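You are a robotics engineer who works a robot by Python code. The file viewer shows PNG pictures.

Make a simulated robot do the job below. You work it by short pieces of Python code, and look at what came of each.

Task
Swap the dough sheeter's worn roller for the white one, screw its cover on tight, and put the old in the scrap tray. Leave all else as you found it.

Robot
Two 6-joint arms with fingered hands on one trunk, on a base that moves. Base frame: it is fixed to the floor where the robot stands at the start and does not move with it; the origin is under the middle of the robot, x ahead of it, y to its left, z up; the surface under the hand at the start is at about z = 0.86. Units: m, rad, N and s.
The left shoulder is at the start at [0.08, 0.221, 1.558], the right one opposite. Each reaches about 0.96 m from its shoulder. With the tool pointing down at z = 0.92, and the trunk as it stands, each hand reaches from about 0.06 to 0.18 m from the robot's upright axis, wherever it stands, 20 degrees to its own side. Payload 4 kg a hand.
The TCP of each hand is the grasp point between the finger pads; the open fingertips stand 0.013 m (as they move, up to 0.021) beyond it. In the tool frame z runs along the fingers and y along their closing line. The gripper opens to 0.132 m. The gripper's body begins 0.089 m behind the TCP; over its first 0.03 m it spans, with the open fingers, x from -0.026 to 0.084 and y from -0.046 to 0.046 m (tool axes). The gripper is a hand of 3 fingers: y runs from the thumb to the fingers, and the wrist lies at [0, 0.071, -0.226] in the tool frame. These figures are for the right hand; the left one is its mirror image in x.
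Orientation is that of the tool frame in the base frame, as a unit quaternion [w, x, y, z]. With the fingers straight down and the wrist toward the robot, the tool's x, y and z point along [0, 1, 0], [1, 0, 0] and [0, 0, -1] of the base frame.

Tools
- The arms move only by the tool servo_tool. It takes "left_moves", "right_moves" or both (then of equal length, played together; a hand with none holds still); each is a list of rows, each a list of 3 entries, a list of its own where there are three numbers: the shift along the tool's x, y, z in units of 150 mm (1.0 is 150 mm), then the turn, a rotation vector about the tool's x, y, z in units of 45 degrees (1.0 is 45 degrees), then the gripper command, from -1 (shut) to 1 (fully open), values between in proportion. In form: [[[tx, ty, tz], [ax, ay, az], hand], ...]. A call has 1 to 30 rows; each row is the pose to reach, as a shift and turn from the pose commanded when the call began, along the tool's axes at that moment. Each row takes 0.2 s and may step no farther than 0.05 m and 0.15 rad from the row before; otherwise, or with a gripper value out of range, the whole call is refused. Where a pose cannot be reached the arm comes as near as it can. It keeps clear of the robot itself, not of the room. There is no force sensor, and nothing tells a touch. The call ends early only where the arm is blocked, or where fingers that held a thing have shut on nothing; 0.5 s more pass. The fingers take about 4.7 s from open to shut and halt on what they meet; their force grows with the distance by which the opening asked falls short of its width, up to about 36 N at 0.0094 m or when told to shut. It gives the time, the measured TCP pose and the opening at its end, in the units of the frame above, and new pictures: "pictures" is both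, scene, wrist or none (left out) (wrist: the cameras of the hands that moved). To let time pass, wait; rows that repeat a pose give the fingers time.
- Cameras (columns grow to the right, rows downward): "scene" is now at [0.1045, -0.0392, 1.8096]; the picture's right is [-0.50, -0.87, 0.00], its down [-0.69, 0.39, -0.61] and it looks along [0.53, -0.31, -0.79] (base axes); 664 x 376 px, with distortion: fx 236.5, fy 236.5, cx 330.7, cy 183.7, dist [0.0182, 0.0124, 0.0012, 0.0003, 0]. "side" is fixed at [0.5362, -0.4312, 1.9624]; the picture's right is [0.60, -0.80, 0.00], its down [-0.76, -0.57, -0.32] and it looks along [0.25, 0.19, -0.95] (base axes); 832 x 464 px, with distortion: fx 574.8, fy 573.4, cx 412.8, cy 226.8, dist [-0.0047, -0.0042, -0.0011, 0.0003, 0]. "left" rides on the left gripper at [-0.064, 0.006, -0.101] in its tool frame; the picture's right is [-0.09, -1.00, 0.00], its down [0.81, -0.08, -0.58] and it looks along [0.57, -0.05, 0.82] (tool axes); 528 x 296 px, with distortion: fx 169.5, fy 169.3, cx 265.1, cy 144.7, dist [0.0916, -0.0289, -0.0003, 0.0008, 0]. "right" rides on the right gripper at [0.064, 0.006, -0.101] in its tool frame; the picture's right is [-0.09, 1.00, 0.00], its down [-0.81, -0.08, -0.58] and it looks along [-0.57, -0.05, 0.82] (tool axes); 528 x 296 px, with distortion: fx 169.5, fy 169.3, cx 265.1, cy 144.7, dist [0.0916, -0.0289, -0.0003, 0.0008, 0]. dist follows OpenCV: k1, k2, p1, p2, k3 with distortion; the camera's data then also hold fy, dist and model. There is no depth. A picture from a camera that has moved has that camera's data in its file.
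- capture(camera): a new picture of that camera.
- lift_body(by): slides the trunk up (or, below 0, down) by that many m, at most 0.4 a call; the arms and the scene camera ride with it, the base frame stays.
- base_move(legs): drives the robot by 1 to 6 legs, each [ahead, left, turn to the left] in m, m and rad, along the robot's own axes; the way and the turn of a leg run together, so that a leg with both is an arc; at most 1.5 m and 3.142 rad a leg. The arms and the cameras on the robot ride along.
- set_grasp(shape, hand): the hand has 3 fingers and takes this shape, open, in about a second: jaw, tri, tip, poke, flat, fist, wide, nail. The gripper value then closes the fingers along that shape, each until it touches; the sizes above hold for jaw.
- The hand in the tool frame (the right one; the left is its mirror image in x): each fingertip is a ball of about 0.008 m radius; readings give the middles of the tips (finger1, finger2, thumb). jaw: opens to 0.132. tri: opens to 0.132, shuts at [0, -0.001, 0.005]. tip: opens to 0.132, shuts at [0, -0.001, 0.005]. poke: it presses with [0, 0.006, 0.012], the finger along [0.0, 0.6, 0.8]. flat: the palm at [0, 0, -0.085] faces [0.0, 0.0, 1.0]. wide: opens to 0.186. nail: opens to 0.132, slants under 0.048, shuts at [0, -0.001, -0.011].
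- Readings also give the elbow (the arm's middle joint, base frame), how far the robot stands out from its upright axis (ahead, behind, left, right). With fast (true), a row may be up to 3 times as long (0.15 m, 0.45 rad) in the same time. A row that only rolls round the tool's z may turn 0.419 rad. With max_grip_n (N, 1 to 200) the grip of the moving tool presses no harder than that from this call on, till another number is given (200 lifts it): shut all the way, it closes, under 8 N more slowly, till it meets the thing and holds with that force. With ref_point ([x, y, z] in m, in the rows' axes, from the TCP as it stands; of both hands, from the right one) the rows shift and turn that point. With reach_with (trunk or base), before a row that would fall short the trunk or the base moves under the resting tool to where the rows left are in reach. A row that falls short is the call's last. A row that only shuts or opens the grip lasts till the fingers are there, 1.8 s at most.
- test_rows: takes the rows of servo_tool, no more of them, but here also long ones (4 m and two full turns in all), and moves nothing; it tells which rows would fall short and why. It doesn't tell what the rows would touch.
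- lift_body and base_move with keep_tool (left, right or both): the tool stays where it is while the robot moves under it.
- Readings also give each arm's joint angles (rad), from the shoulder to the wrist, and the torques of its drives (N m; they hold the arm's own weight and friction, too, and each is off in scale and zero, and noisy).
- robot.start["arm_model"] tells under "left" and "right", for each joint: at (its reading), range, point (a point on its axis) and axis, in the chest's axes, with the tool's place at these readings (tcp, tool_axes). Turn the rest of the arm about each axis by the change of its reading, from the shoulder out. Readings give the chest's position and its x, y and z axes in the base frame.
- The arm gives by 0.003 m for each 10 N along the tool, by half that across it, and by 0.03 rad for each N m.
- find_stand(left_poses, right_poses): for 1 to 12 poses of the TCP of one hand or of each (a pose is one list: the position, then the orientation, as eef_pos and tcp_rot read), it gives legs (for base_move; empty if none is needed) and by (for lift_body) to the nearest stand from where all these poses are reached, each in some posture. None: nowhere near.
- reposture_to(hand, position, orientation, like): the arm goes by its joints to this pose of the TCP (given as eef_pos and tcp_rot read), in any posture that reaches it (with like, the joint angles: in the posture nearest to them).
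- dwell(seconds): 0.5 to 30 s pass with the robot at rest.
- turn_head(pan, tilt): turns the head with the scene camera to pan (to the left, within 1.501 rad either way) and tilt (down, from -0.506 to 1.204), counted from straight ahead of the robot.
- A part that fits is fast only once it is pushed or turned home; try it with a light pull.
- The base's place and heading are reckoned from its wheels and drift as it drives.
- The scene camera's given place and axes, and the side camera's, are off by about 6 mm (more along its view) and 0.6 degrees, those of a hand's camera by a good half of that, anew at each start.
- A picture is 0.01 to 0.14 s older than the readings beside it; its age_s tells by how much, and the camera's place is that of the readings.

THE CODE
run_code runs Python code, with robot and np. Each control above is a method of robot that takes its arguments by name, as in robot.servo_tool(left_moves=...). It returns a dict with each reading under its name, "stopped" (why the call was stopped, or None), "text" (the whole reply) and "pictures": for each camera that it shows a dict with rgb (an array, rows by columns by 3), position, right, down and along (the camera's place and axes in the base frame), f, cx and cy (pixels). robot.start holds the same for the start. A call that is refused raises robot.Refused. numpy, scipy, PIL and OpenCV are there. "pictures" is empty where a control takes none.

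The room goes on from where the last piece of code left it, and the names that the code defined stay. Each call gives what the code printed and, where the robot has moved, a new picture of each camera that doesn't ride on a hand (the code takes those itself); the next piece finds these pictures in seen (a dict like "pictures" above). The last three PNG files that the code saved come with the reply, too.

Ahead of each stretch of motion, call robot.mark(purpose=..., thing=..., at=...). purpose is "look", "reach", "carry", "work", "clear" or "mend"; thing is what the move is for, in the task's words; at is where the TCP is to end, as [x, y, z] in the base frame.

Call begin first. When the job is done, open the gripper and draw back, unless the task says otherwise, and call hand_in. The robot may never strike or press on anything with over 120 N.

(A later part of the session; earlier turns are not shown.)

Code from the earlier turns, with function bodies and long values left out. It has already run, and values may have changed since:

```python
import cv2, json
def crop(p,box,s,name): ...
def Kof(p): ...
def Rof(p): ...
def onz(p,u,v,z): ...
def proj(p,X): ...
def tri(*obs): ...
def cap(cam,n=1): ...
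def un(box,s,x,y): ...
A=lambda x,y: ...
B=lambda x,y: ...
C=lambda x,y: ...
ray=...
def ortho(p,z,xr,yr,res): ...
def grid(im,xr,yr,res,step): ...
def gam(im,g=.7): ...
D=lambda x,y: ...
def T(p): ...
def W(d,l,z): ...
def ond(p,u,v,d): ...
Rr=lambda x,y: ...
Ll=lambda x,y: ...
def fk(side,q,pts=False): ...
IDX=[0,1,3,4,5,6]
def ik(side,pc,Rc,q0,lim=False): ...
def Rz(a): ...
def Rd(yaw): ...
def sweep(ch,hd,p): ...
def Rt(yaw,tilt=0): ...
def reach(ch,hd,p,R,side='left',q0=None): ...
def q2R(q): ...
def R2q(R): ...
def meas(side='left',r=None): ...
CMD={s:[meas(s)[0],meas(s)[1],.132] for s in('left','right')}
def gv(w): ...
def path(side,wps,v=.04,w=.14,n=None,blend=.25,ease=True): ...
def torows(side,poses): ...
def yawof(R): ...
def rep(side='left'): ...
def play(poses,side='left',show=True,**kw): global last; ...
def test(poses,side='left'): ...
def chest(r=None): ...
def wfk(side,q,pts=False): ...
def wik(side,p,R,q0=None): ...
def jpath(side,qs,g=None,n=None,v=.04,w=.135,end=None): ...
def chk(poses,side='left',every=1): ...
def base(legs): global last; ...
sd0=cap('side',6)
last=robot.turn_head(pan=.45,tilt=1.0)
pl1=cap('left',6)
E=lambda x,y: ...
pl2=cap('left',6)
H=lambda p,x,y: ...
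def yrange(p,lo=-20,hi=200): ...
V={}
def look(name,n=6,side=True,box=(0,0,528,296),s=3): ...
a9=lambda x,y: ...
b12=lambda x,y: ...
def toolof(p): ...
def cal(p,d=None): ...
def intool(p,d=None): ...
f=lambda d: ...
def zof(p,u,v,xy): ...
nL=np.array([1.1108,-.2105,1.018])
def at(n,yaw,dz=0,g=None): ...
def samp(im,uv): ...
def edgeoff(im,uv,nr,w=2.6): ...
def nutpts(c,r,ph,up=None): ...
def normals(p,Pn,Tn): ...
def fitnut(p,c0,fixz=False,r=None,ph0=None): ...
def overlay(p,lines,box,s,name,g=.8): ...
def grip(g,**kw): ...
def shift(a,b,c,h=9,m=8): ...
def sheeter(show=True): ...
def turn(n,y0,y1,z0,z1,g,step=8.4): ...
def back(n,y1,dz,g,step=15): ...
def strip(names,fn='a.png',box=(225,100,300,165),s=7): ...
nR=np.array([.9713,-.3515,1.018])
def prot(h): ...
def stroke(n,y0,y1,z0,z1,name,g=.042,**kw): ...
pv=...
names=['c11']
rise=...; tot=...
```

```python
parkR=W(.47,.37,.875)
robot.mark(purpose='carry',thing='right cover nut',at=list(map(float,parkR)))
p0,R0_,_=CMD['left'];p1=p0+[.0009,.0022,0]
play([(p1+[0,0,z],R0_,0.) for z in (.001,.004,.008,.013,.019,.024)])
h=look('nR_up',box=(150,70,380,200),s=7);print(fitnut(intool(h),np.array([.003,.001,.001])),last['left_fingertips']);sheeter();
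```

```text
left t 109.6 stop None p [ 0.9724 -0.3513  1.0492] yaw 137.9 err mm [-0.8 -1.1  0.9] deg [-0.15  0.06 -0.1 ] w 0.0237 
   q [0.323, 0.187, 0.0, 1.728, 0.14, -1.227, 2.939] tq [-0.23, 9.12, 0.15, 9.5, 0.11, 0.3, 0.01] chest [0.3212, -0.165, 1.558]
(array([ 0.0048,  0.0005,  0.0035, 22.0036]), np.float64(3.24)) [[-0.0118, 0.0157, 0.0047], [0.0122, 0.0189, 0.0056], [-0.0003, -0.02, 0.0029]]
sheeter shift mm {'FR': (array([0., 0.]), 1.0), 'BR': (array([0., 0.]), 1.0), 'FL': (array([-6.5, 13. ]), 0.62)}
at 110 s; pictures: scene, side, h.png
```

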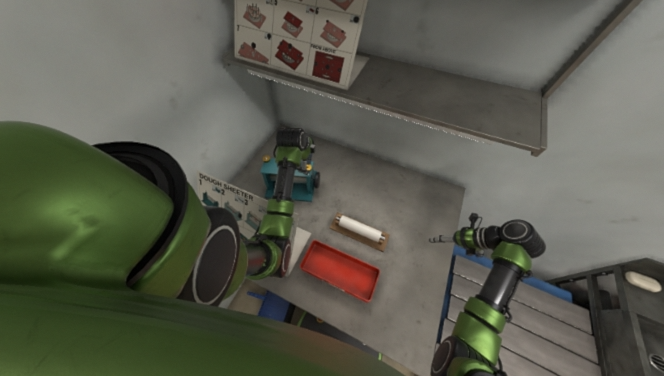

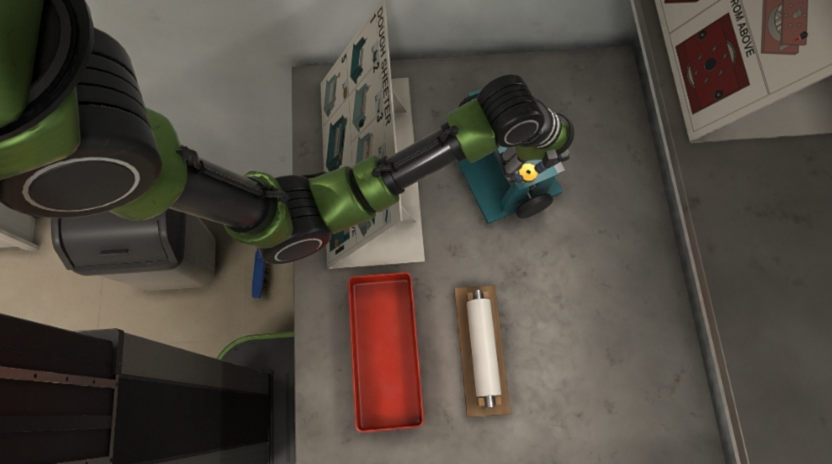

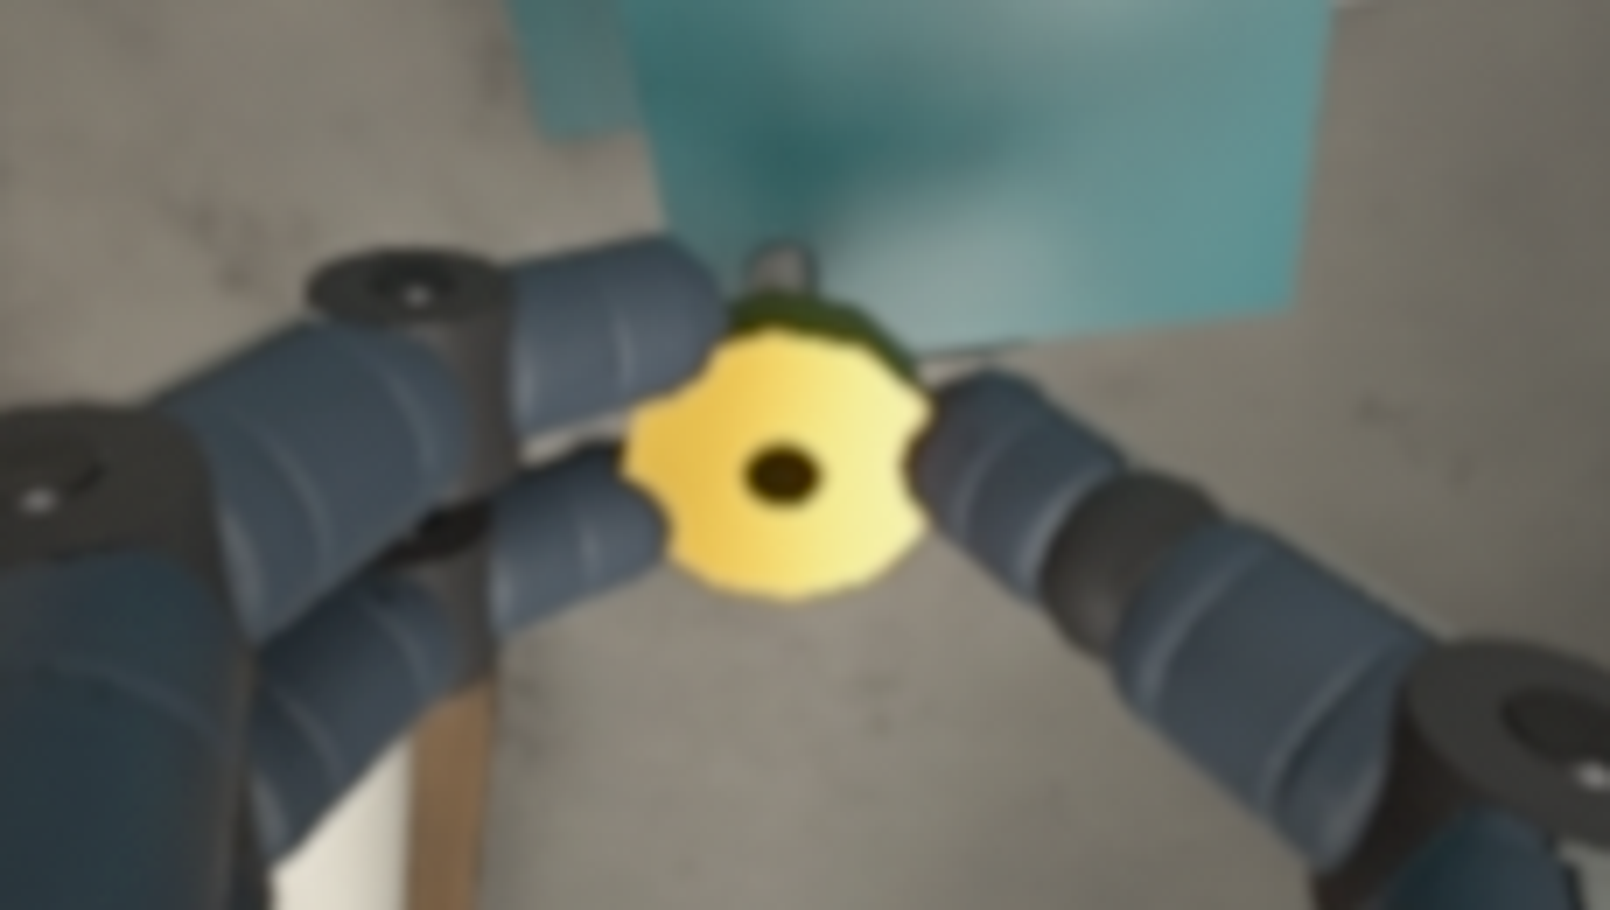

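```python
cTR,e=tri(H(cal(pl1),715,515),H(cal(pl2),708,707));print('card TR',T(cTR),e)
cTRt=T(cTR)
CARD=np.array([W(cTRt[0]-(1-s)*.15,cTRt[1]+l,.86+s*(cTRt[2]-.86)) for s in np.linspace(0,1,21) for l in np.linspace(0,.41,28)])
SHELF=np.array([W(d,l,z) for d,z in [(.51,1.35),(.51,1.32),(.54,1.305),(.57,1.29),(.6,1.28)] for l in np.linspace(-.12,.85,66)])
def clear(q,side='left'):
    p,R,J,AX=wfk(side,q,True);dz=np.array([0,0,-.004]);J=J+dz
    f=(J[5]-J[4]);f/=np.linalg.norm(f)
    balls=[(J[4]+f*s,.046) for s in np.linspace(-.08,.04,7)]+[(J[4]+f*s,.036) for s in np.linspace(.04,.23,10)]+[(J[3]+AX[3]*s,.055) for s in (-.025,0,.025)]+[(J[5]+AX[5]*s,.042) for s in (-.025,0,.025)]
    balls+=[(p+R@np.array(c),r) for c,r in [((0,.035,-.175),.035),((0,0,-.12),.04),((-.068,.006,-.11),.022),((0,.06,-.06),.03),((0,-.06,-.06),.025)]]
    return [round(min(np.linalg.norm(O-c,axis=1).min()-r for c,r in balls),3) for O in (CARD,SHELF)]+[round(min(.875-T(c)[1]-r for c,r in balls),3)]
def chk(poses,side='left',every=1):
    q=np.array(last[side+'_joint angles']);mn=np.ones(3)
    for i,(p,R,g) in enumerate(poses):
        q,e,mg=wik(side,p,R,q);c=clear(q,side);mn=np.minimum(mn,c)
        if i%every==0 or i==len(poses)-1 or mg<.03 or e>1e-3: print(i,'tcp',np.round(T(p),3),'q',np.round(q[IDX],2),'mg %.2f'%mg,'clr',np.array(c),'UNREACH' if e>1e-3 else '')
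    print('min clear card,shelf,wall',mn)
c_,Rc_=chest();HD=np.degrees(np.arctan2(Rc_[1,0],Rc_[0,0]))
def probe(n,p,R):
    q,e,mg=reach(chest()[0],HD,p,R);print(n,np.round(T(p),3),'X' if e>1e-3 else '','mg %.2f'%mg,'q',np.round(q[IDX],2),np.array(clear(q)))
for d,l in [(.45,.335),(.52,.335),(.45,.28),(.52,.28),(.46,.22),(.53,.22)]:
    for y in (80,105): probe('nut y%d'%y,W(d,l,.875),Rd(y))
for d,l in [(.5,.16),(.5,.1)]: probe('cov',W(d,l,.885),Rd(95))
probe('white',W(.35,.22,.9),Rt(-49,20));probe('tray',W(.17,.22,.885),Rt(-49,10));probe('tray',W(.17,.22,.885),Rt(-49,20))
probe('rol',np.array([1.041,-.281,.97]),Rt(-30,25))
```

```text
card TR [0.2168 0.3963 1.1297] [0.0012, 0.0012]
nut y80 [0.45  0.335 0.875]  mg 0.96 q [ 0.09  0.26  1.11  0.67 -1.04  1.91] [-0.024  0.19   0.423]
nut y105 [0.45  0.335 0.875]  mg 0.56 q [ 0.04  0.19  1.19  0.44 -0.81  2.44] [-0.005  0.204  0.44 ]
nut y80 [0.52  0.335 0.875]  mg 0.64 q [ 0.08  0.53  0.68  0.73 -0.92  1.8 ] [0.017 0.158 0.425]
nut y105 [0.52  0.335 0.875]  mg 0.63 q [ 0.04  0.44  0.84  0.49 -0.7   2.37] [0.006 0.172 0.438]
nut y80 [0.45  0.28  0.875]  mg 0.98 q [-0.03  0.26  1.11  0.63 -0.97  2.02] [0.009 0.192 0.448]
nut y105 [0.45  0.28  0.875]  mg 0.40 q [-0.08  0.2   1.19  0.35 -0.76  2.6 ] [0.024 0.208 0.454]
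nut y80 [0.52  0.28  0.875]  mg 0.65 q [-0.02  0.53  0.69  0.71 -0.86  1.9 ] [0.032 0.159 0.45 ]
nut y105 [0.52  0.28  0.875]  mg 0.49 q [-0.07  0.44  0.83  0.41 -0.65  2.51] [0.031 0.175 0.459]
nut y80 [0.46  0.22  0.875]  mg 0.87 q [-0.15  0.31  1.04  0.59 -0.88  2.13] [0.043 0.19  0.468]
nut y105 [0.46  0.22  0.875]  mg 0.23 q [-0.21  0.26  1.11  0.24 -0.7   2.77] [0.057 0.207 0.473]
nut y80 [0.53  0.22  0.875]  mg 0.49 q [-0.13  0.62  0.53  0.72 -0.74  1.94] [0.072 0.155 0.478]
nut y105 [0.53  0.22  0.875]  mg 0.35 q [-0.18  0.53  0.69  0.33 -0.56  2.65] [0.068 0.173 0.486]
cov [0.5   0.16  0.885]  mg 0.42 q [-0.29  0.46  0.84  0.36 -0.66  2.59] [0.085 0.175 0.502]
cov [0.5   0.1   0.885]  mg 0.28 q [-0.39  0.55  0.68  0.29 -0.57  2.72] [0.119 0.178 0.534]
white [0.35 0.22 0.9 ]  mg 0.15 q [-0.32  0.1   1.43  0.11 -1.86  0.33] [0.083 0.21  0.468]
tray [0.17  0.22  0.885]  mg 0.05 q [-0.47 -0.24  1.73  0.25 -1.95  0.51] [0.113 0.325 0.422]
tray [0.17  0.22  0.885]  mg 0.23 q [-0.55 -0.33  1.81  0.18 -1.77  0.56] [0.117 0.356 0.401]
rol [0.433 0.594 0.97 ]  mg 0.12 q [ 0.48  0.36  1.26 -0.04 -1.89 -0.16] [0.011 0.113 0.227]
at 110 s; pictures: none, as the robot has not moved
```

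```python
print('past',clear(np.array(V['h5']['rd']['left_joint angles'])),clear(np.array(V['h3']['rd']['left_joint angles'])))
def others():
    s=cap('side',3);print({k:(shift(sd0,s,c)[0],round(shift(sd0,s,c)[1],2)) for k,c in {'cardBR':(424,260),'cardFR':(329,267),'tray':(421,425),'board':(510,413),'white':(490,400)}.items()})
others()
for y in (60,90,120,138): probe('nR',nR,Rd(y))
for y in (50,80,110,140,158): probe('nL',nL,Rd(y))
parkR=W(.46,.255,.875);parkL=W(.53,.255,.875)
ps=path('left',[(W(.452,.32,1.045),Rd(112)),(parkR+[0,0,.07],Rd(100)),(parkR+[0,0,.02],Rd(100))],v=.035,w=.12,blend=.5)
chk(ps,every=2)
```

```text
past [np.float64(0.023), np.float64(0.113), np.float64(0.29)] [np.float64(0.028), np.float64(0.055), np.float64(0.251)]
{'cardBR': (array([0., 0.]), 1.0), 'cardFR': (array([0.125, 0.125]), 0.97), 'tray': (array([0., 0.]), 1.0), 'board': (array([-0.25 ,  0.125]), 0.99), 'white': (array([0., 0.]), 1.0)}
nR [0.44  0.495 1.018]  mg 0.24 q [ 0.43  0.37  1.36  0.71 -1.76  1.61] [0.025 0.068 0.252]
nR [0.44  0.495 1.018]  mg 0.54 q [ 0.42  0.27  1.51  0.62 -1.47  2.05] [0.021 0.094 0.271]
nR [0.44  0.495 1.018]  mg 0.44 q [ 0.36  0.2   1.61  0.37 -1.22  2.56] [0.021 0.111 0.29 ]
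nR [0.44  0.495 1.018]  mg 0.07 q [ 0.32  0.18  1.64  0.14 -1.13  2.93] [0.021 0.114 0.291]
nL [0.427 0.693 1.018]  mg 0.16 q [ 0.73  0.77  0.7   0.59 -1.84  1.05] [0.088 0.063 0.055]
nL [0.427 0.693 1.018]  mg 0.38 q [ 0.75  0.61  0.98  0.7  -1.63  1.53] [0.058 0.091 0.07 ]
nL [0.427 0.693 1.018]  mg 0.65 q [ 0.73  0.49  1.19  0.62 -1.36  2.01] [0.042 0.111 0.094]
nL [0.427 0.693 1.018]  mg 0.45 q [ 0.69  0.41  1.31  0.37 -1.12  2.55] [0.034 0.116 0.094]
nL [0.427 0.693 1.018]  mg 0.06 q [ 0.65  0.38  1.35  0.13 -1.05  2.94] [0.032 0.112 0.102]
0 tcp [0.441 0.48  1.048] q [ 0.29  0.19  1.72  0.14 -1.22  2.93] mg 0.07 clr [0.033 0.1   0.305] 
2 tcp [0.446 0.411 1.047] q [ 0.16  0.17  1.74  0.18 -1.23  2.88] mg 0.12 clr [0.032 0.099 0.374] 
4 tcp [0.451 0.343 1.043] q [ 0.03  0.17  1.73  0.21 -1.23  2.83] mg 0.17 clr [0.038 0.096 0.441] 
6 tcp [0.455 0.294 1.005] q [-0.06  0.18  1.6   0.25 -1.13  2.75] mg 0.25 clr [0.038 0.108 0.45 ] 
8 tcp [0.459 0.261 0.945] q [-0.11  0.2   1.4   0.31 -0.97  2.64] mg 0.36 clr [0.037 0.143 0.457] 
10 tcp [0.46  0.255 0.895] q [-0.12  0.23  1.21  0.36 -0.82  2.56] mg 0.44 clr [0.035 0.183 0.46 ] 
min clear card,shelf,wall [0.032 0.096 0.305]
at 110 s; pictures: none, as the robot has not moved
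```

```python
robot.mark(purpose='carry',thing='right cover nut',at=list(map(float,parkR)))
play(ps);h=look('pR1');print(fitnut(intool(h),np.array([.003,.001,.001])),last['left_fingertips'])
def planez(pa,pb,c,half=.05,zs=np.arange(.85,.875,.001)):
    out=[]
    for z in zs:
        ims=[]
        for p in (pa,pb):
            im=ortho(p,z,(c[0]-half,c[0]+half),(c[1]-half,c[1]+half),.001)[:int(2000*half)-1,:int(2000*half)-1].astype('f4').mean(2)
            im=cv2.GaussianBlur(im,(0,0),1.8)-cv2.GaussianBlur(im,(0,0),7);ims.append(im[8:-8,8:-8].ravel())
        out.append(np.corrcoef(*ims)[0,1])
    i=int(np.argmax(out));return round(zs[i],4),round(out[i],2)
```

```text
left t 112.5 stop None p [ 0.8042 -0.5257  0.8965] yaw 99.9 err mm [-0.3 -0.   1.5] deg [-0.12  0.1  -0.13] w 0.0237 
   q [-0.124, 0.218, 0.0, 1.232, 0.367, -0.827, 2.562] tq [0.02, 9.46, 0.01, 9.73, 0.28, 0.27, 0.01] chest [0.32, -0.1657, 1.5586]
(array([ 0.0048,  0.0003,  0.0035, 22.2019]), np.float64(3.43)) [[-0.0119, 0.0147, 0.0037], [0.0122, 0.0189, 0.0056], [-0.0003, -0.02, 0.0029]]
at 112 s; pictures: scene, side, h.png
```

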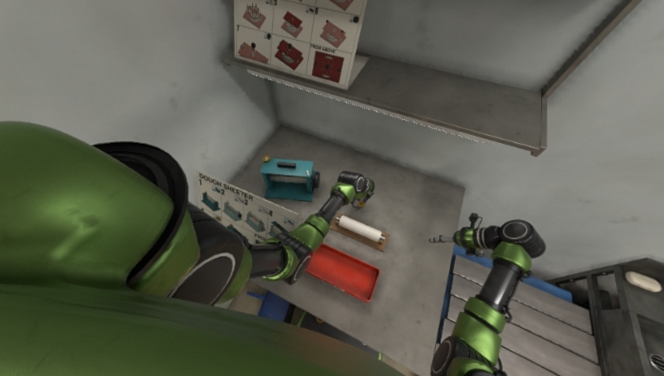

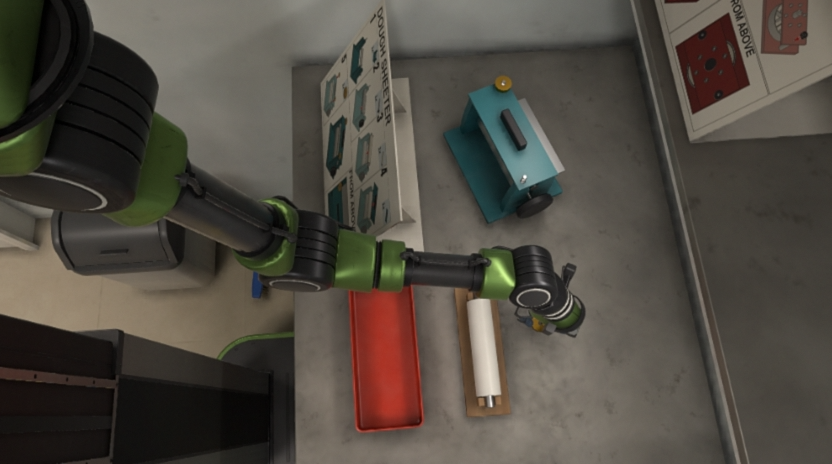

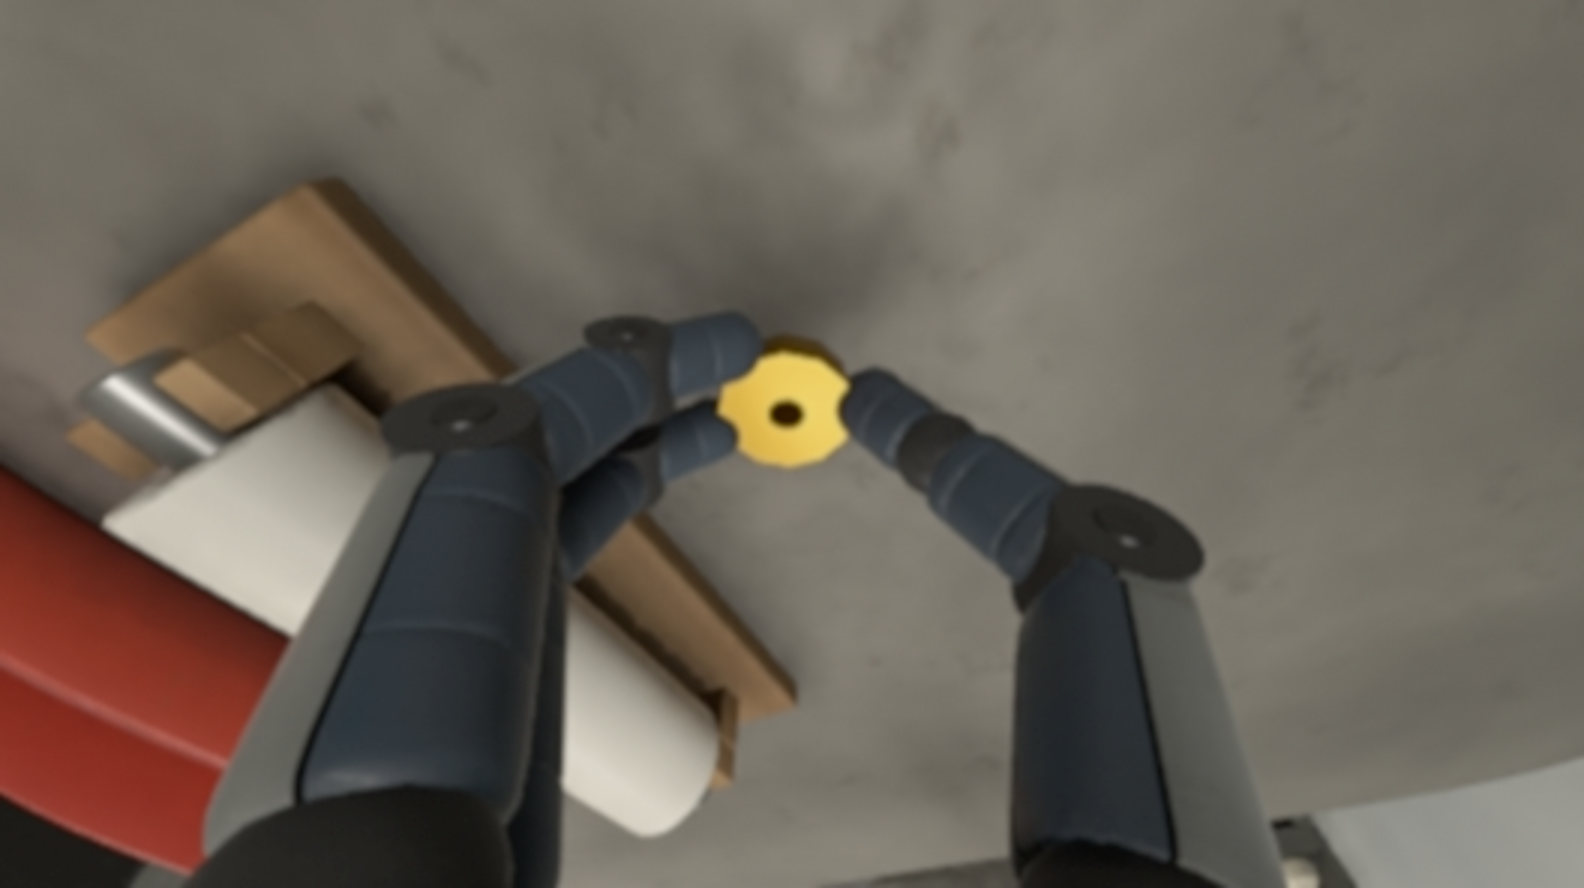

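```python
for xy in [(1300,380),(930,130),(1320,100)]:
    c=onz(*H(cal(V['pR1']),*xy),.861);print(T(c),[planez(cal(V['pR1']),cal(V[k]),c,.04) for k in ('h1','h2','h4')])
```

```text
numpy/lib/_function_base_impl.py:3065: RuntimeWarning: invalid value encountered in divide
  c /= stddev[:, None]
numpy/lib/_function_base_impl.py:3066: RuntimeWarning: invalid value encountered in divide
  c /= stddev[None, :]
[0.5853 0.1775 0.861 ] [(np.float64(0.863), np.float64(0.91)), (np.float64(0.873), np.float64(nan)), (np.float64(0.855), np.float64(0.23))]
[0.5112 0.2856 0.861 ] [(np.float64(0.872), np.float64(0.12)), (np.float64(0.852), np.float64(0.11)), (np.float64(0.87), np.float64(0.13))]
[0.5851 0.2529 0.861 ] [(np.float64(0.875), np.float64(0.14)), (np.float64(0.87), np.float64(-0.02)), (np.float64(0.866), np.float64(0.04))]
at 112 s; pictures: none, as the robot has not moved
```

```python
p0,R0_,_=CMD['left']
play([(np.r_[p0[:2],z],R0_,0.) for z in (.889,.883,.879,.8765)]);look('pR2',box=(150,70,380,200),s=7);print(fitnut(intool(V['pR2']),np.array([.003,.001,.001])),last['left_fingertips'],toolof(V['pR2'])[0])
c=onz(*H(cal(V['pR1']),930,130),.861);print(planez(cal(V['pR1']),cal(V['pR2']),c,.03))
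```

```text
left t 113.9 stop None p [ 0.8038 -0.5258  0.8787] yaw 100.0 err mm [-0.7 -0.1  2.2] deg [-0.12  0.1  -0.02] w 0.0237 
   q [-0.126, 0.232, 0.0, 1.159, 0.386, -0.771, 2.534] tq [-0.65, 9.77, 0.02, 8.89, 0.22, 0.31, 0.0] chest [0.32, -0.1657, 1.5586]
(array([ 0.0044,  0.0001,  0.0031, 21.372 ]), np.float64(3.28)) [[-0.0119, 0.0147, 0.0037], [0.0122, 0.0189, 0.0056], [-0.0007, -0.0196, 0.0028]] [ 0.8033 -0.5268  0.8774]
(np.float64(0.85), np.float64(0.82))
at 114 s; pictures: scene, side, h.png
```

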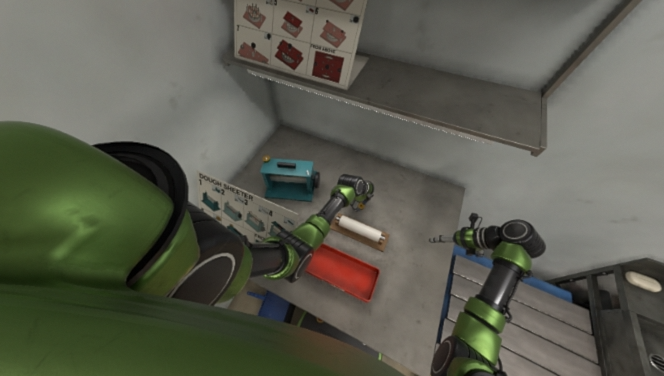

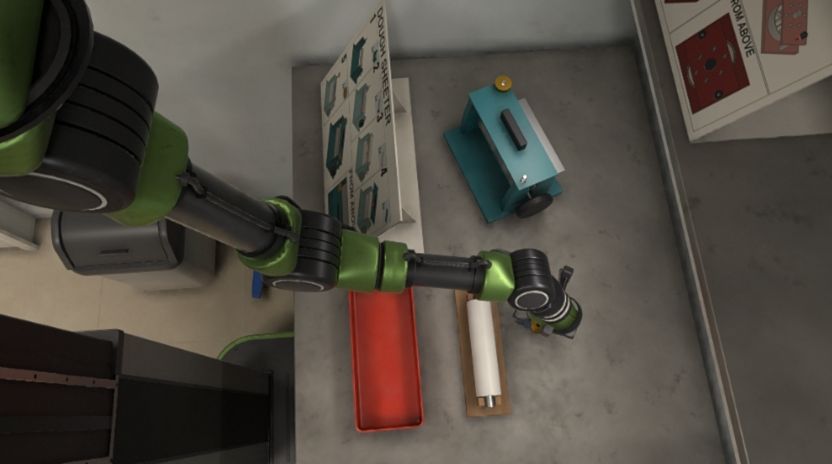

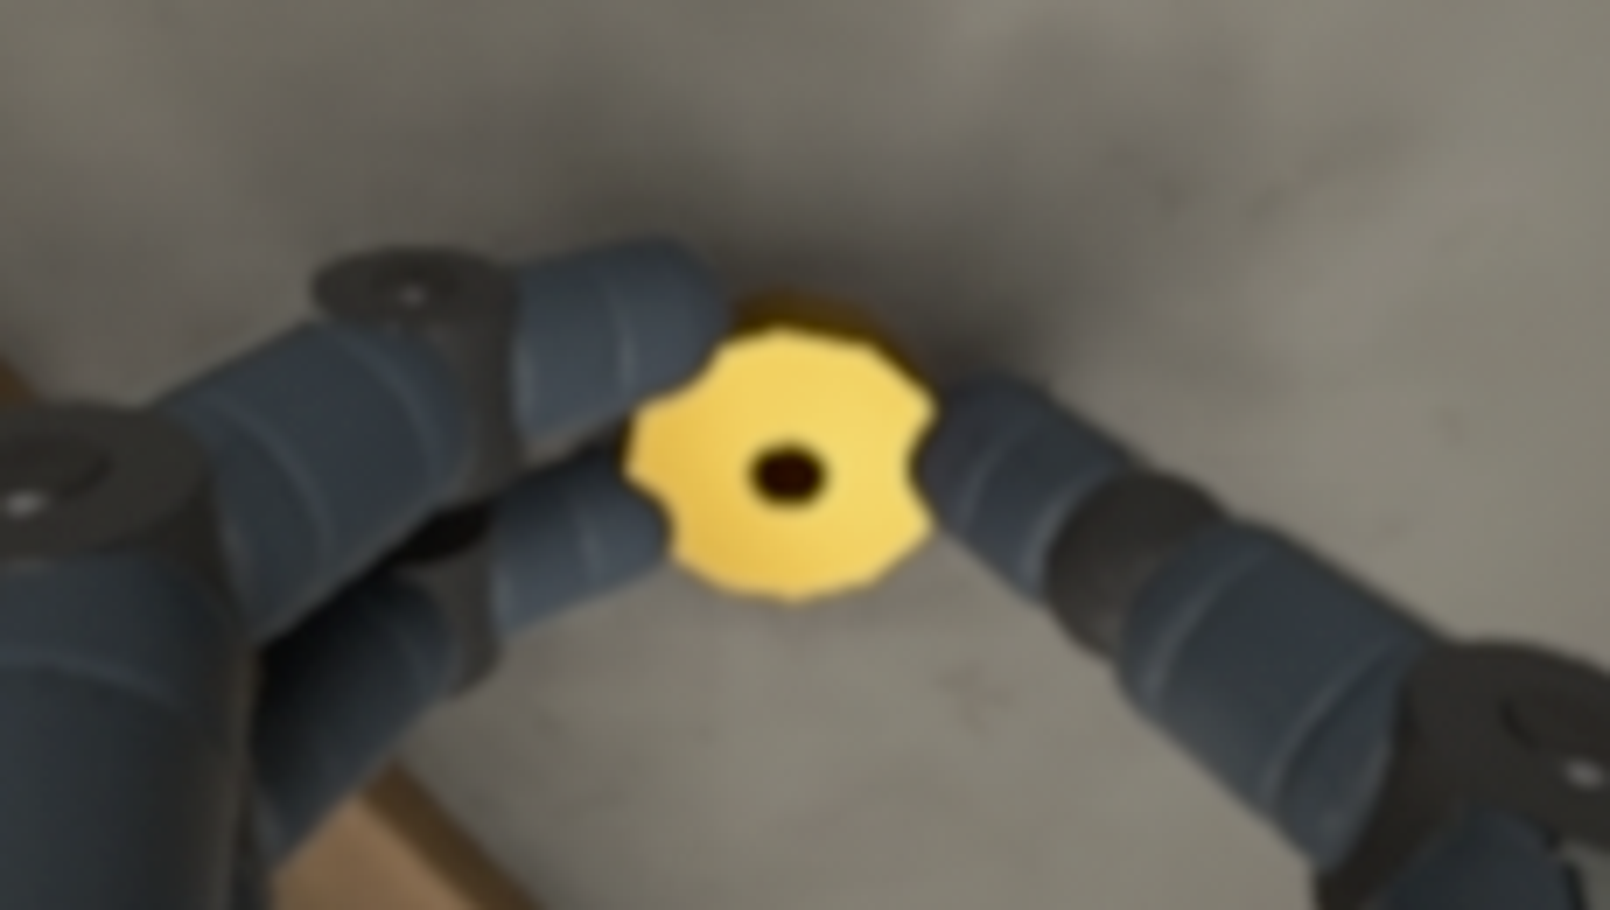

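```python
p0,R0_,_=CMD['left'];p1=p0-[0,0,.001]
robot.mark(purpose='clear',thing='right cover nut',at=list(map(float,p1)))
play([(p1,R0_,0.),(p1,R0_,.044)]);h=look('pR3',box=(150,70,380,200),s=7);print(fitnut(intool(h),np.array([.003,.001,.001])),fitnut(cal(h),meas()[0]-[0,0,.003]),last['left_fingertips'],toolof(h)[0])
ps=path('left',[(parkR+[0,0,.06],Rd(100)),(W(.45,.31,1.055),Rd(100)),(W(.43,.52,1.065),Rd(85)),at(nL,58,.035,.048)],v=.04,w=.12,blend=.5)
chk(ps,every=2);print(yrange(nL),yrange(nL+[0,0,.005]))
```

```text
left t 115.3 stop None p [ 0.8041 -0.5258  0.8769] yaw 99.9 err mm [-0.4 -0.1  1.4] deg [-0.12  0.1  -0.13] w 0.0453 
   q [-0.126, 0.232, 0.0, 1.159, 0.387, -0.77, 2.532] tq [-0.48, 8.9, 0.0, 8.73, 0.16, 0.25, 0.02] chest [0.3199, -0.1657, 1.5586]
(array([ 0.003 ,  0.0004,  0.0008, 22.378 ]), np.float64(0.19)) (array([ 0.8009, -0.5264,  0.876 , 17.5092]), np.float64(0.21)) [[-0.0127, 0.0298, 0.0045], [0.0111, 0.0302, 0.0047], [-0.0004, -0.031, 0.004]] [ 0.8038 -0.5263  0.8767]
0 tcp [0.46  0.255 0.895] q [-0.12  0.23  1.2   0.37 -0.82  2.55] mg 0.45 clr [0.035 0.183 0.46 ] 
2 tcp [0.457 0.271 0.968] q [-0.09  0.19  1.47  0.33 -1.05  2.61] mg 0.39 clr [0.036 0.127 0.455] 
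4 tcp [0.451 0.305 1.034] q [-0.01  0.19  1.67  0.35 -1.26  2.6 ] mg 0.40 clr [0.041 0.092 0.447] 
6 tcp [0.445 0.367 1.057] q [ 0.14  0.2   1.73  0.46 -1.4   2.44] mg 0.57 clr [0.035 0.086 0.402] 
8 tcp [0.437 0.443 1.061] q [ 0.32  0.24  1.68  0.58 -1.52  2.21] mg 0.48 clr [0.037 0.085 0.322] 
10 tcp [0.431 0.52  1.064] q [ 0.48  0.32  1.58  0.67 -1.65  1.99] mg 0.35 clr [0.04  0.082 0.241] 
12 tcp [0.429 0.596 1.06 ] q [ 0.61  0.46  1.36  0.72 -1.79  1.69] mg 0.22 clr [0.049 0.071 0.159] 
14 tcp [0.427 0.673 1.054] q [ 0.71  0.65  1.02  0.68 -1.88  1.35] mg 0.13 clr [0.074 0.057 0.078] 
15 tcp [0.427 0.692 1.053] q [ 0.73  0.71  0.91  0.66 -1.89  1.26] mg 0.12 clr [0.086 0.054 0.058] 
min clear card,shelf,wall [0.035 0.054 0.058]
(24, 158) (20, 158)
at 115 s; pictures: scene, side, h.png
```

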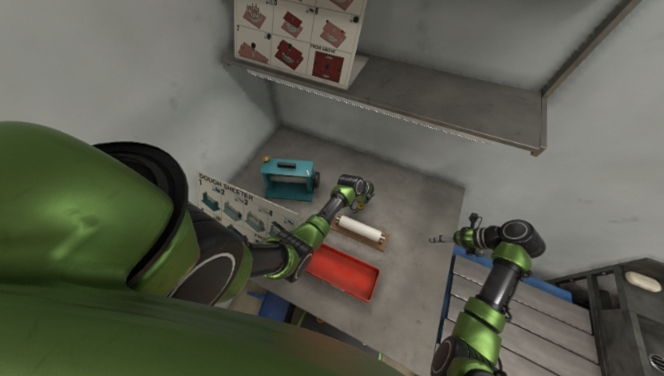

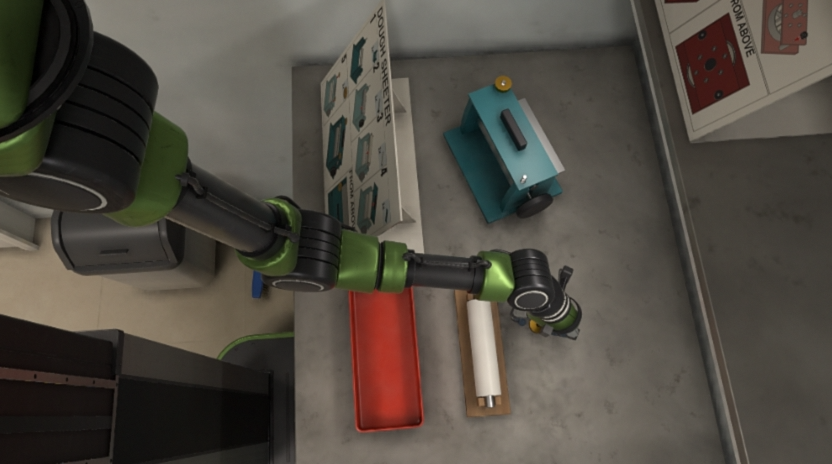

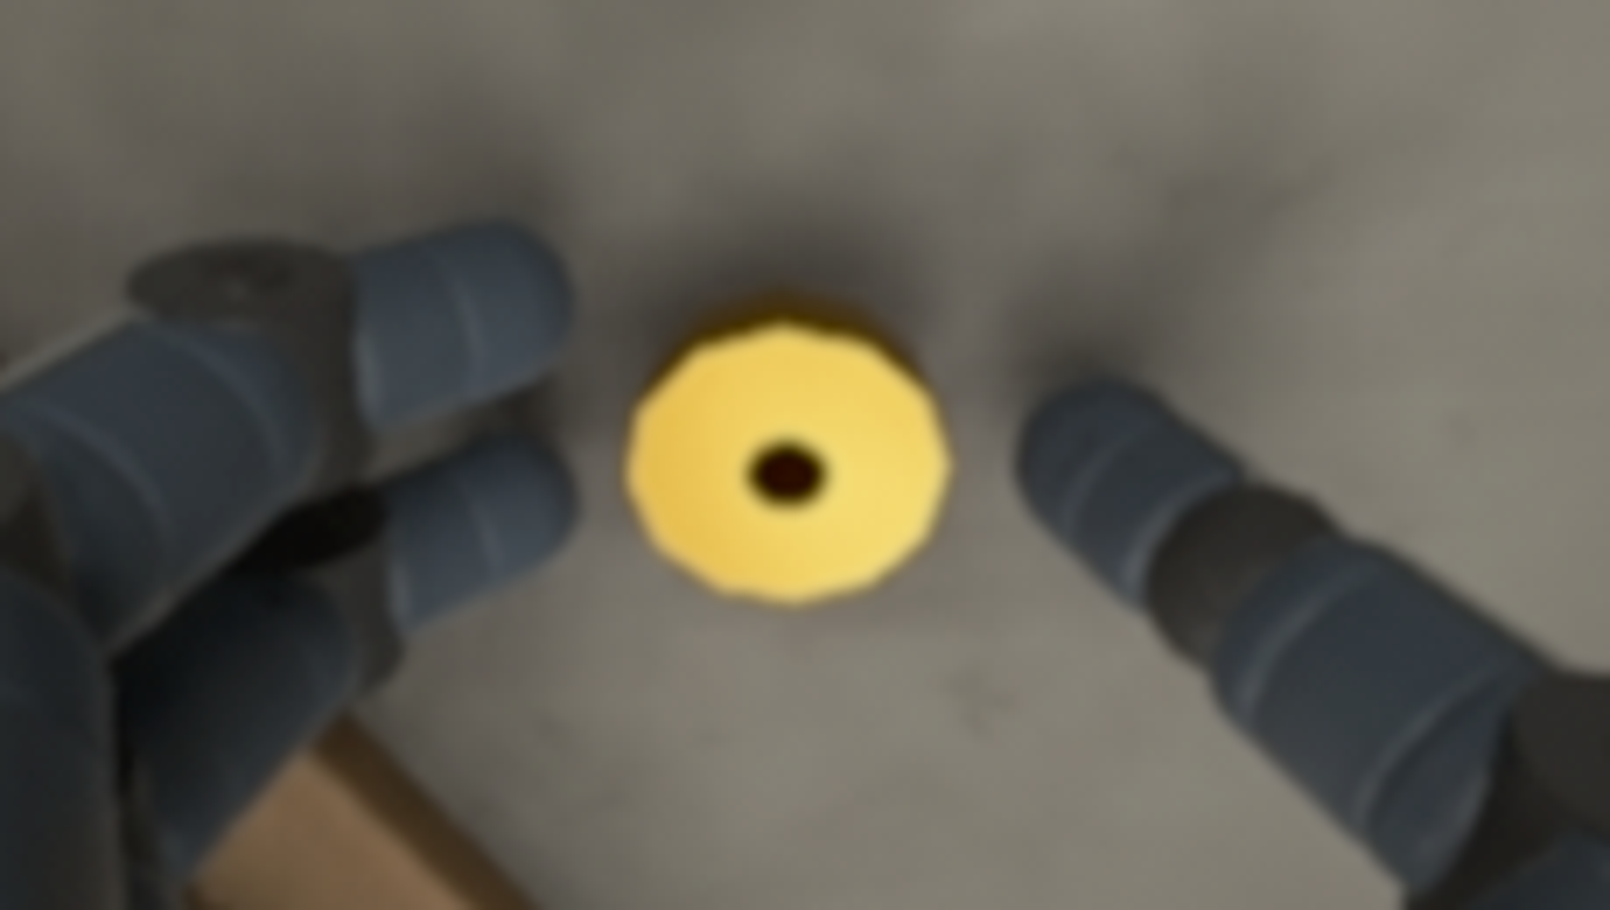

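```python
PR_REL=list(CMD['left'])
for y in (26,32,38): probe('nL',nL+[0,0,.003],Rd(y))
ps=path('left',[(parkR+[0,0,.06],Rd(100)),(W(.45,.31,1.055),Rd(98)),(W(.43,.52,1.065),Rd(75)),at(nL,44,.028,.048)],v=.04,w=.12,blend=.5)
chk(ps,every=20);r=test(ps)
robot.mark(purpose='reach',thing='left cover nut',at=list(map(float,nL)))
if 'every row' in r['text']:
    play(ps);h=look('L0');print(fitnut(cal(h),nL-[0,0,.002]),fitnut(intool(h),np.array([0,0,.03])),toolof(h)[0])
```

```text
nL [0.427 0.693 1.021]  mg 0.11 q [ 0.7   0.94  0.38  0.4  -1.89  0.63] [0.133 0.043 0.055]
nL [0.427 0.693 1.021]  mg 0.10 q [ 0.71  0.89  0.48  0.46 -1.9   0.74] [0.119 0.046 0.054]
nL [0.427 0.693 1.021]  mg 0.11 q [ 0.71  0.84  0.56  0.51 -1.89  0.85] [0.108 0.051 0.054]
0 tcp [0.46  0.255 0.895] q [-0.12  0.23  1.21  0.37 -0.82  2.55] mg 0.45 clr [0.035 0.183 0.46 ] 
15 tcp [0.427 0.692 1.046] q [ 0.72  0.78  0.77  0.58 -1.96  1.01] mg 0.05 clr [0.099 0.04  0.055] 
min clear card,shelf,wall [0.034 0.04  0.055]
every row is in reach
left fingertips at the last pose, as now bent (base frame): [[1.14, -0.2, 1.041], [1.123, -0.182, 1.041], [1.088, -0.233, 1.042]]
left t 119.1 stop None p [ 1.1085 -0.2116  1.0456] yaw 43.7 err mm [-1.4 -0.2 -0.4] deg [-0.17  0.19 -0.26] w 0.0483 
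   q [0.721, 0.75, 0.0, 0.822, 0.585, -1.984, 1.025] tq [-0.09, 14.86, 0.23, 8.2, 0.47, -0.19, -0.01] chest [0.323, -0.1647, 1.5579]
(array([ 1.1083, -0.2126,  1.0148,  0.618 ]), np.float64(0.1)) (array([ 0.0014, -0.0002,  0.0306, 13.001 ]), np.float64(0.1)) [ 1.1095 -0.2134  1.0453]
at 119 s; pictures: scene, side, h.png
```

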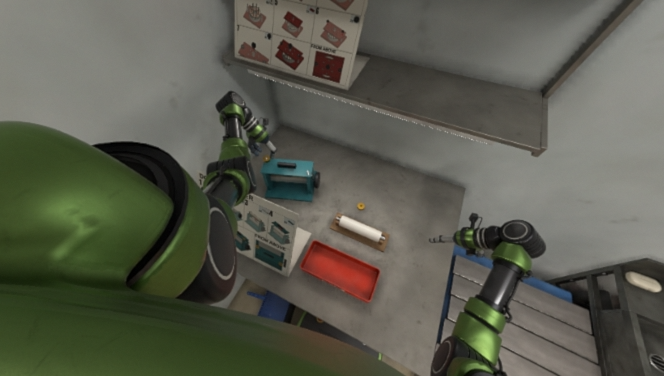

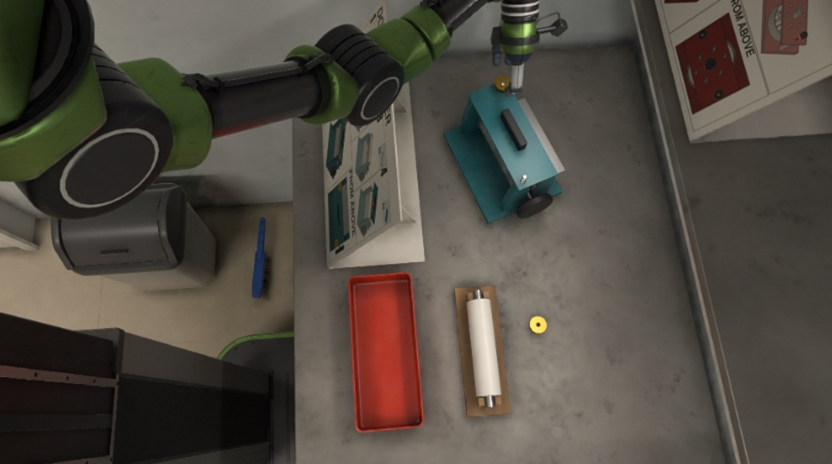

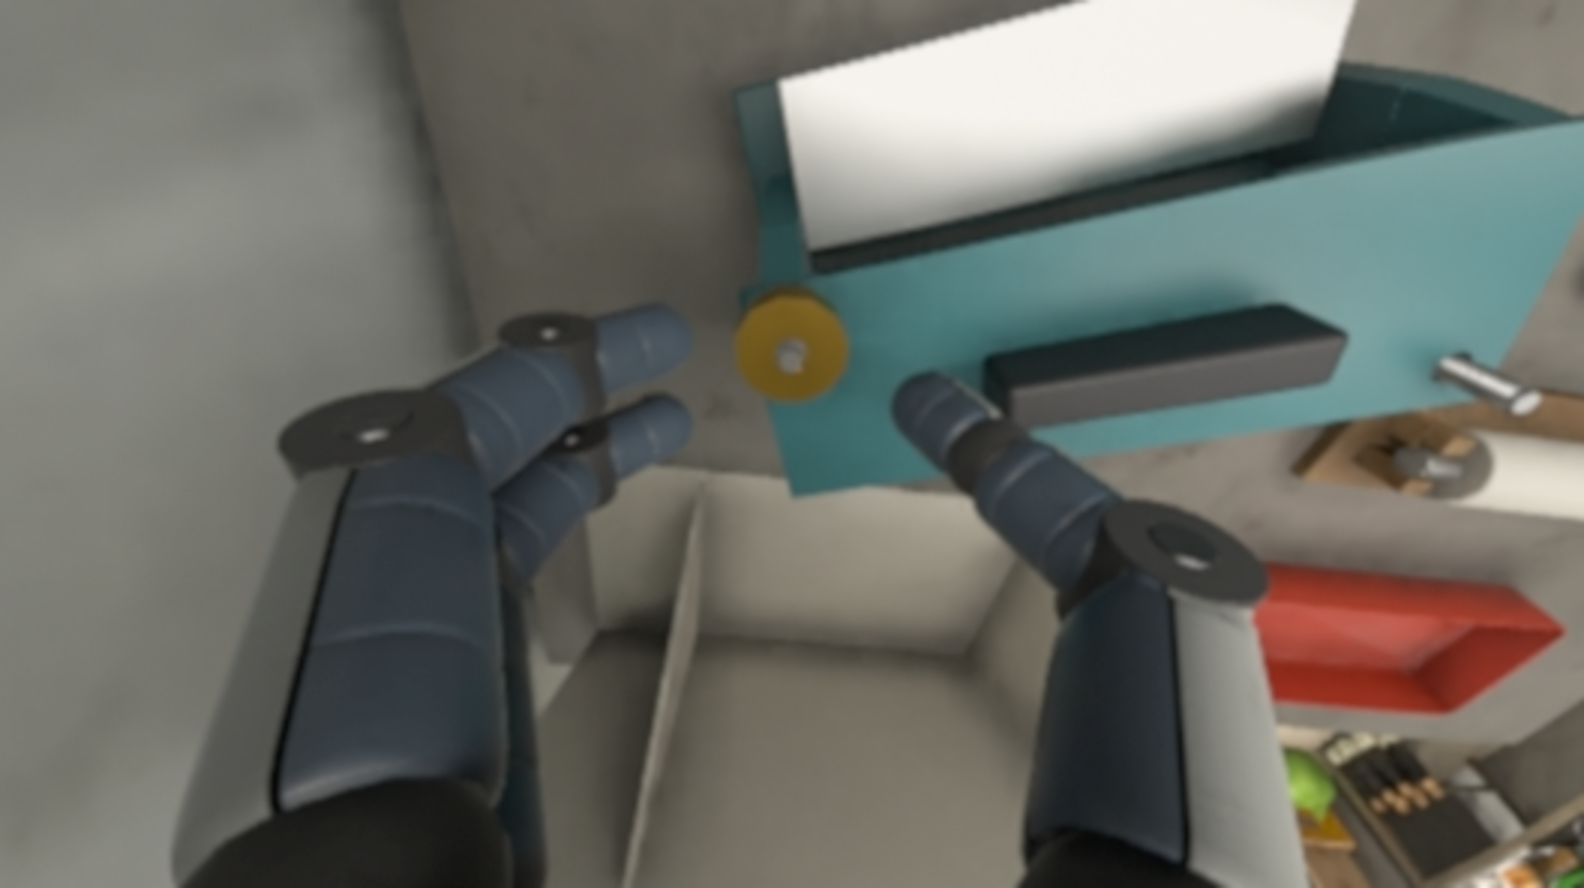

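```python
def onx(p,u,v,x):
    o,d=ray(p,u,v);return o+d*(x-o[0])/d[0]
it=intool(h)
for xy in [(930,408),(985,455),(1010,420),(970,385),(1040,440),(1115,500),(1185,555)]: print(xy,onx(*H(it,*xy),0))
print([onz(*H(it,*xy),.0215) for xy in [(1008,392),(1012,422)]])
print('stud R top',onz(*H(cal(h),1524,402),1.022),'base',onz(*H(cal(h),1452,366),1.003))
```

```text
(930, 408) [ 0.     -0.034   0.0035]
(985, 455) [ 0.     -0.0419 -0.0142]
(1010, 420) [ 0.     -0.0525  0.0008]
(970, 385) [ 0.     -0.0475  0.0168]
(1040, 440) [ 0.     -0.0566 -0.0068]
(1115, 500) [ 0.     -0.0634 -0.0258]
(1185, 555) [ 0.     -0.0683 -0.039 ]
[array([ 0.0038, -0.0604,  0.0215]), array([ 0.0133, -0.0648,  0.0215])]
stud R top [ 0.9685 -0.3534  1.022 ] base [ 0.9701 -0.3529  1.003 ]
at 119 s; pictures: none, as the robot has not moved
```

```python
nL=np.array([1.1095,-.2113,1.018])
play(path('left',[at(nL,31,0,.044)],v=.01,w=.08));h=look('L1',box=(150,70,380,200),s=7);print(prot(h),fitnut(cal(h),nL-[0,0,.002]),toolof(h)[0])
test([at(nL,31,0,0.)]+turn(nL,31,158,0,.0005,0.));
```

```text
left t 121.1 stop None p [ 1.1083 -0.2133  1.0188] yaw 31.0 err mm [-0.1 -1.3  0.8] deg [-0.13  0.47  0.02] w 0.0439 
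   q [0.703, 0.845, 0.0, 0.565, 0.461, -1.95, 0.744] tq [-0.85, 14.93, 0.29, 7.84, 0.42, -0.42, 0.04] chest [0.3233, -0.1647, 1.5579]
(array([0. , 0.4, 1.4]), 4.79, 1.4) (array([ 1.109 , -0.2123,  1.0161,  0.4116]), np.float64(0.09)) [ 1.1088 -0.2127  1.0177]
every row is in reach
left fingertips at the last pose, as now bent (base frame): [[1.087, -0.19, 1.013], [1.078, -0.212, 1.014], [1.14, -0.224, 1.015]]
at 121 s; pictures: scene, side, h.png
```

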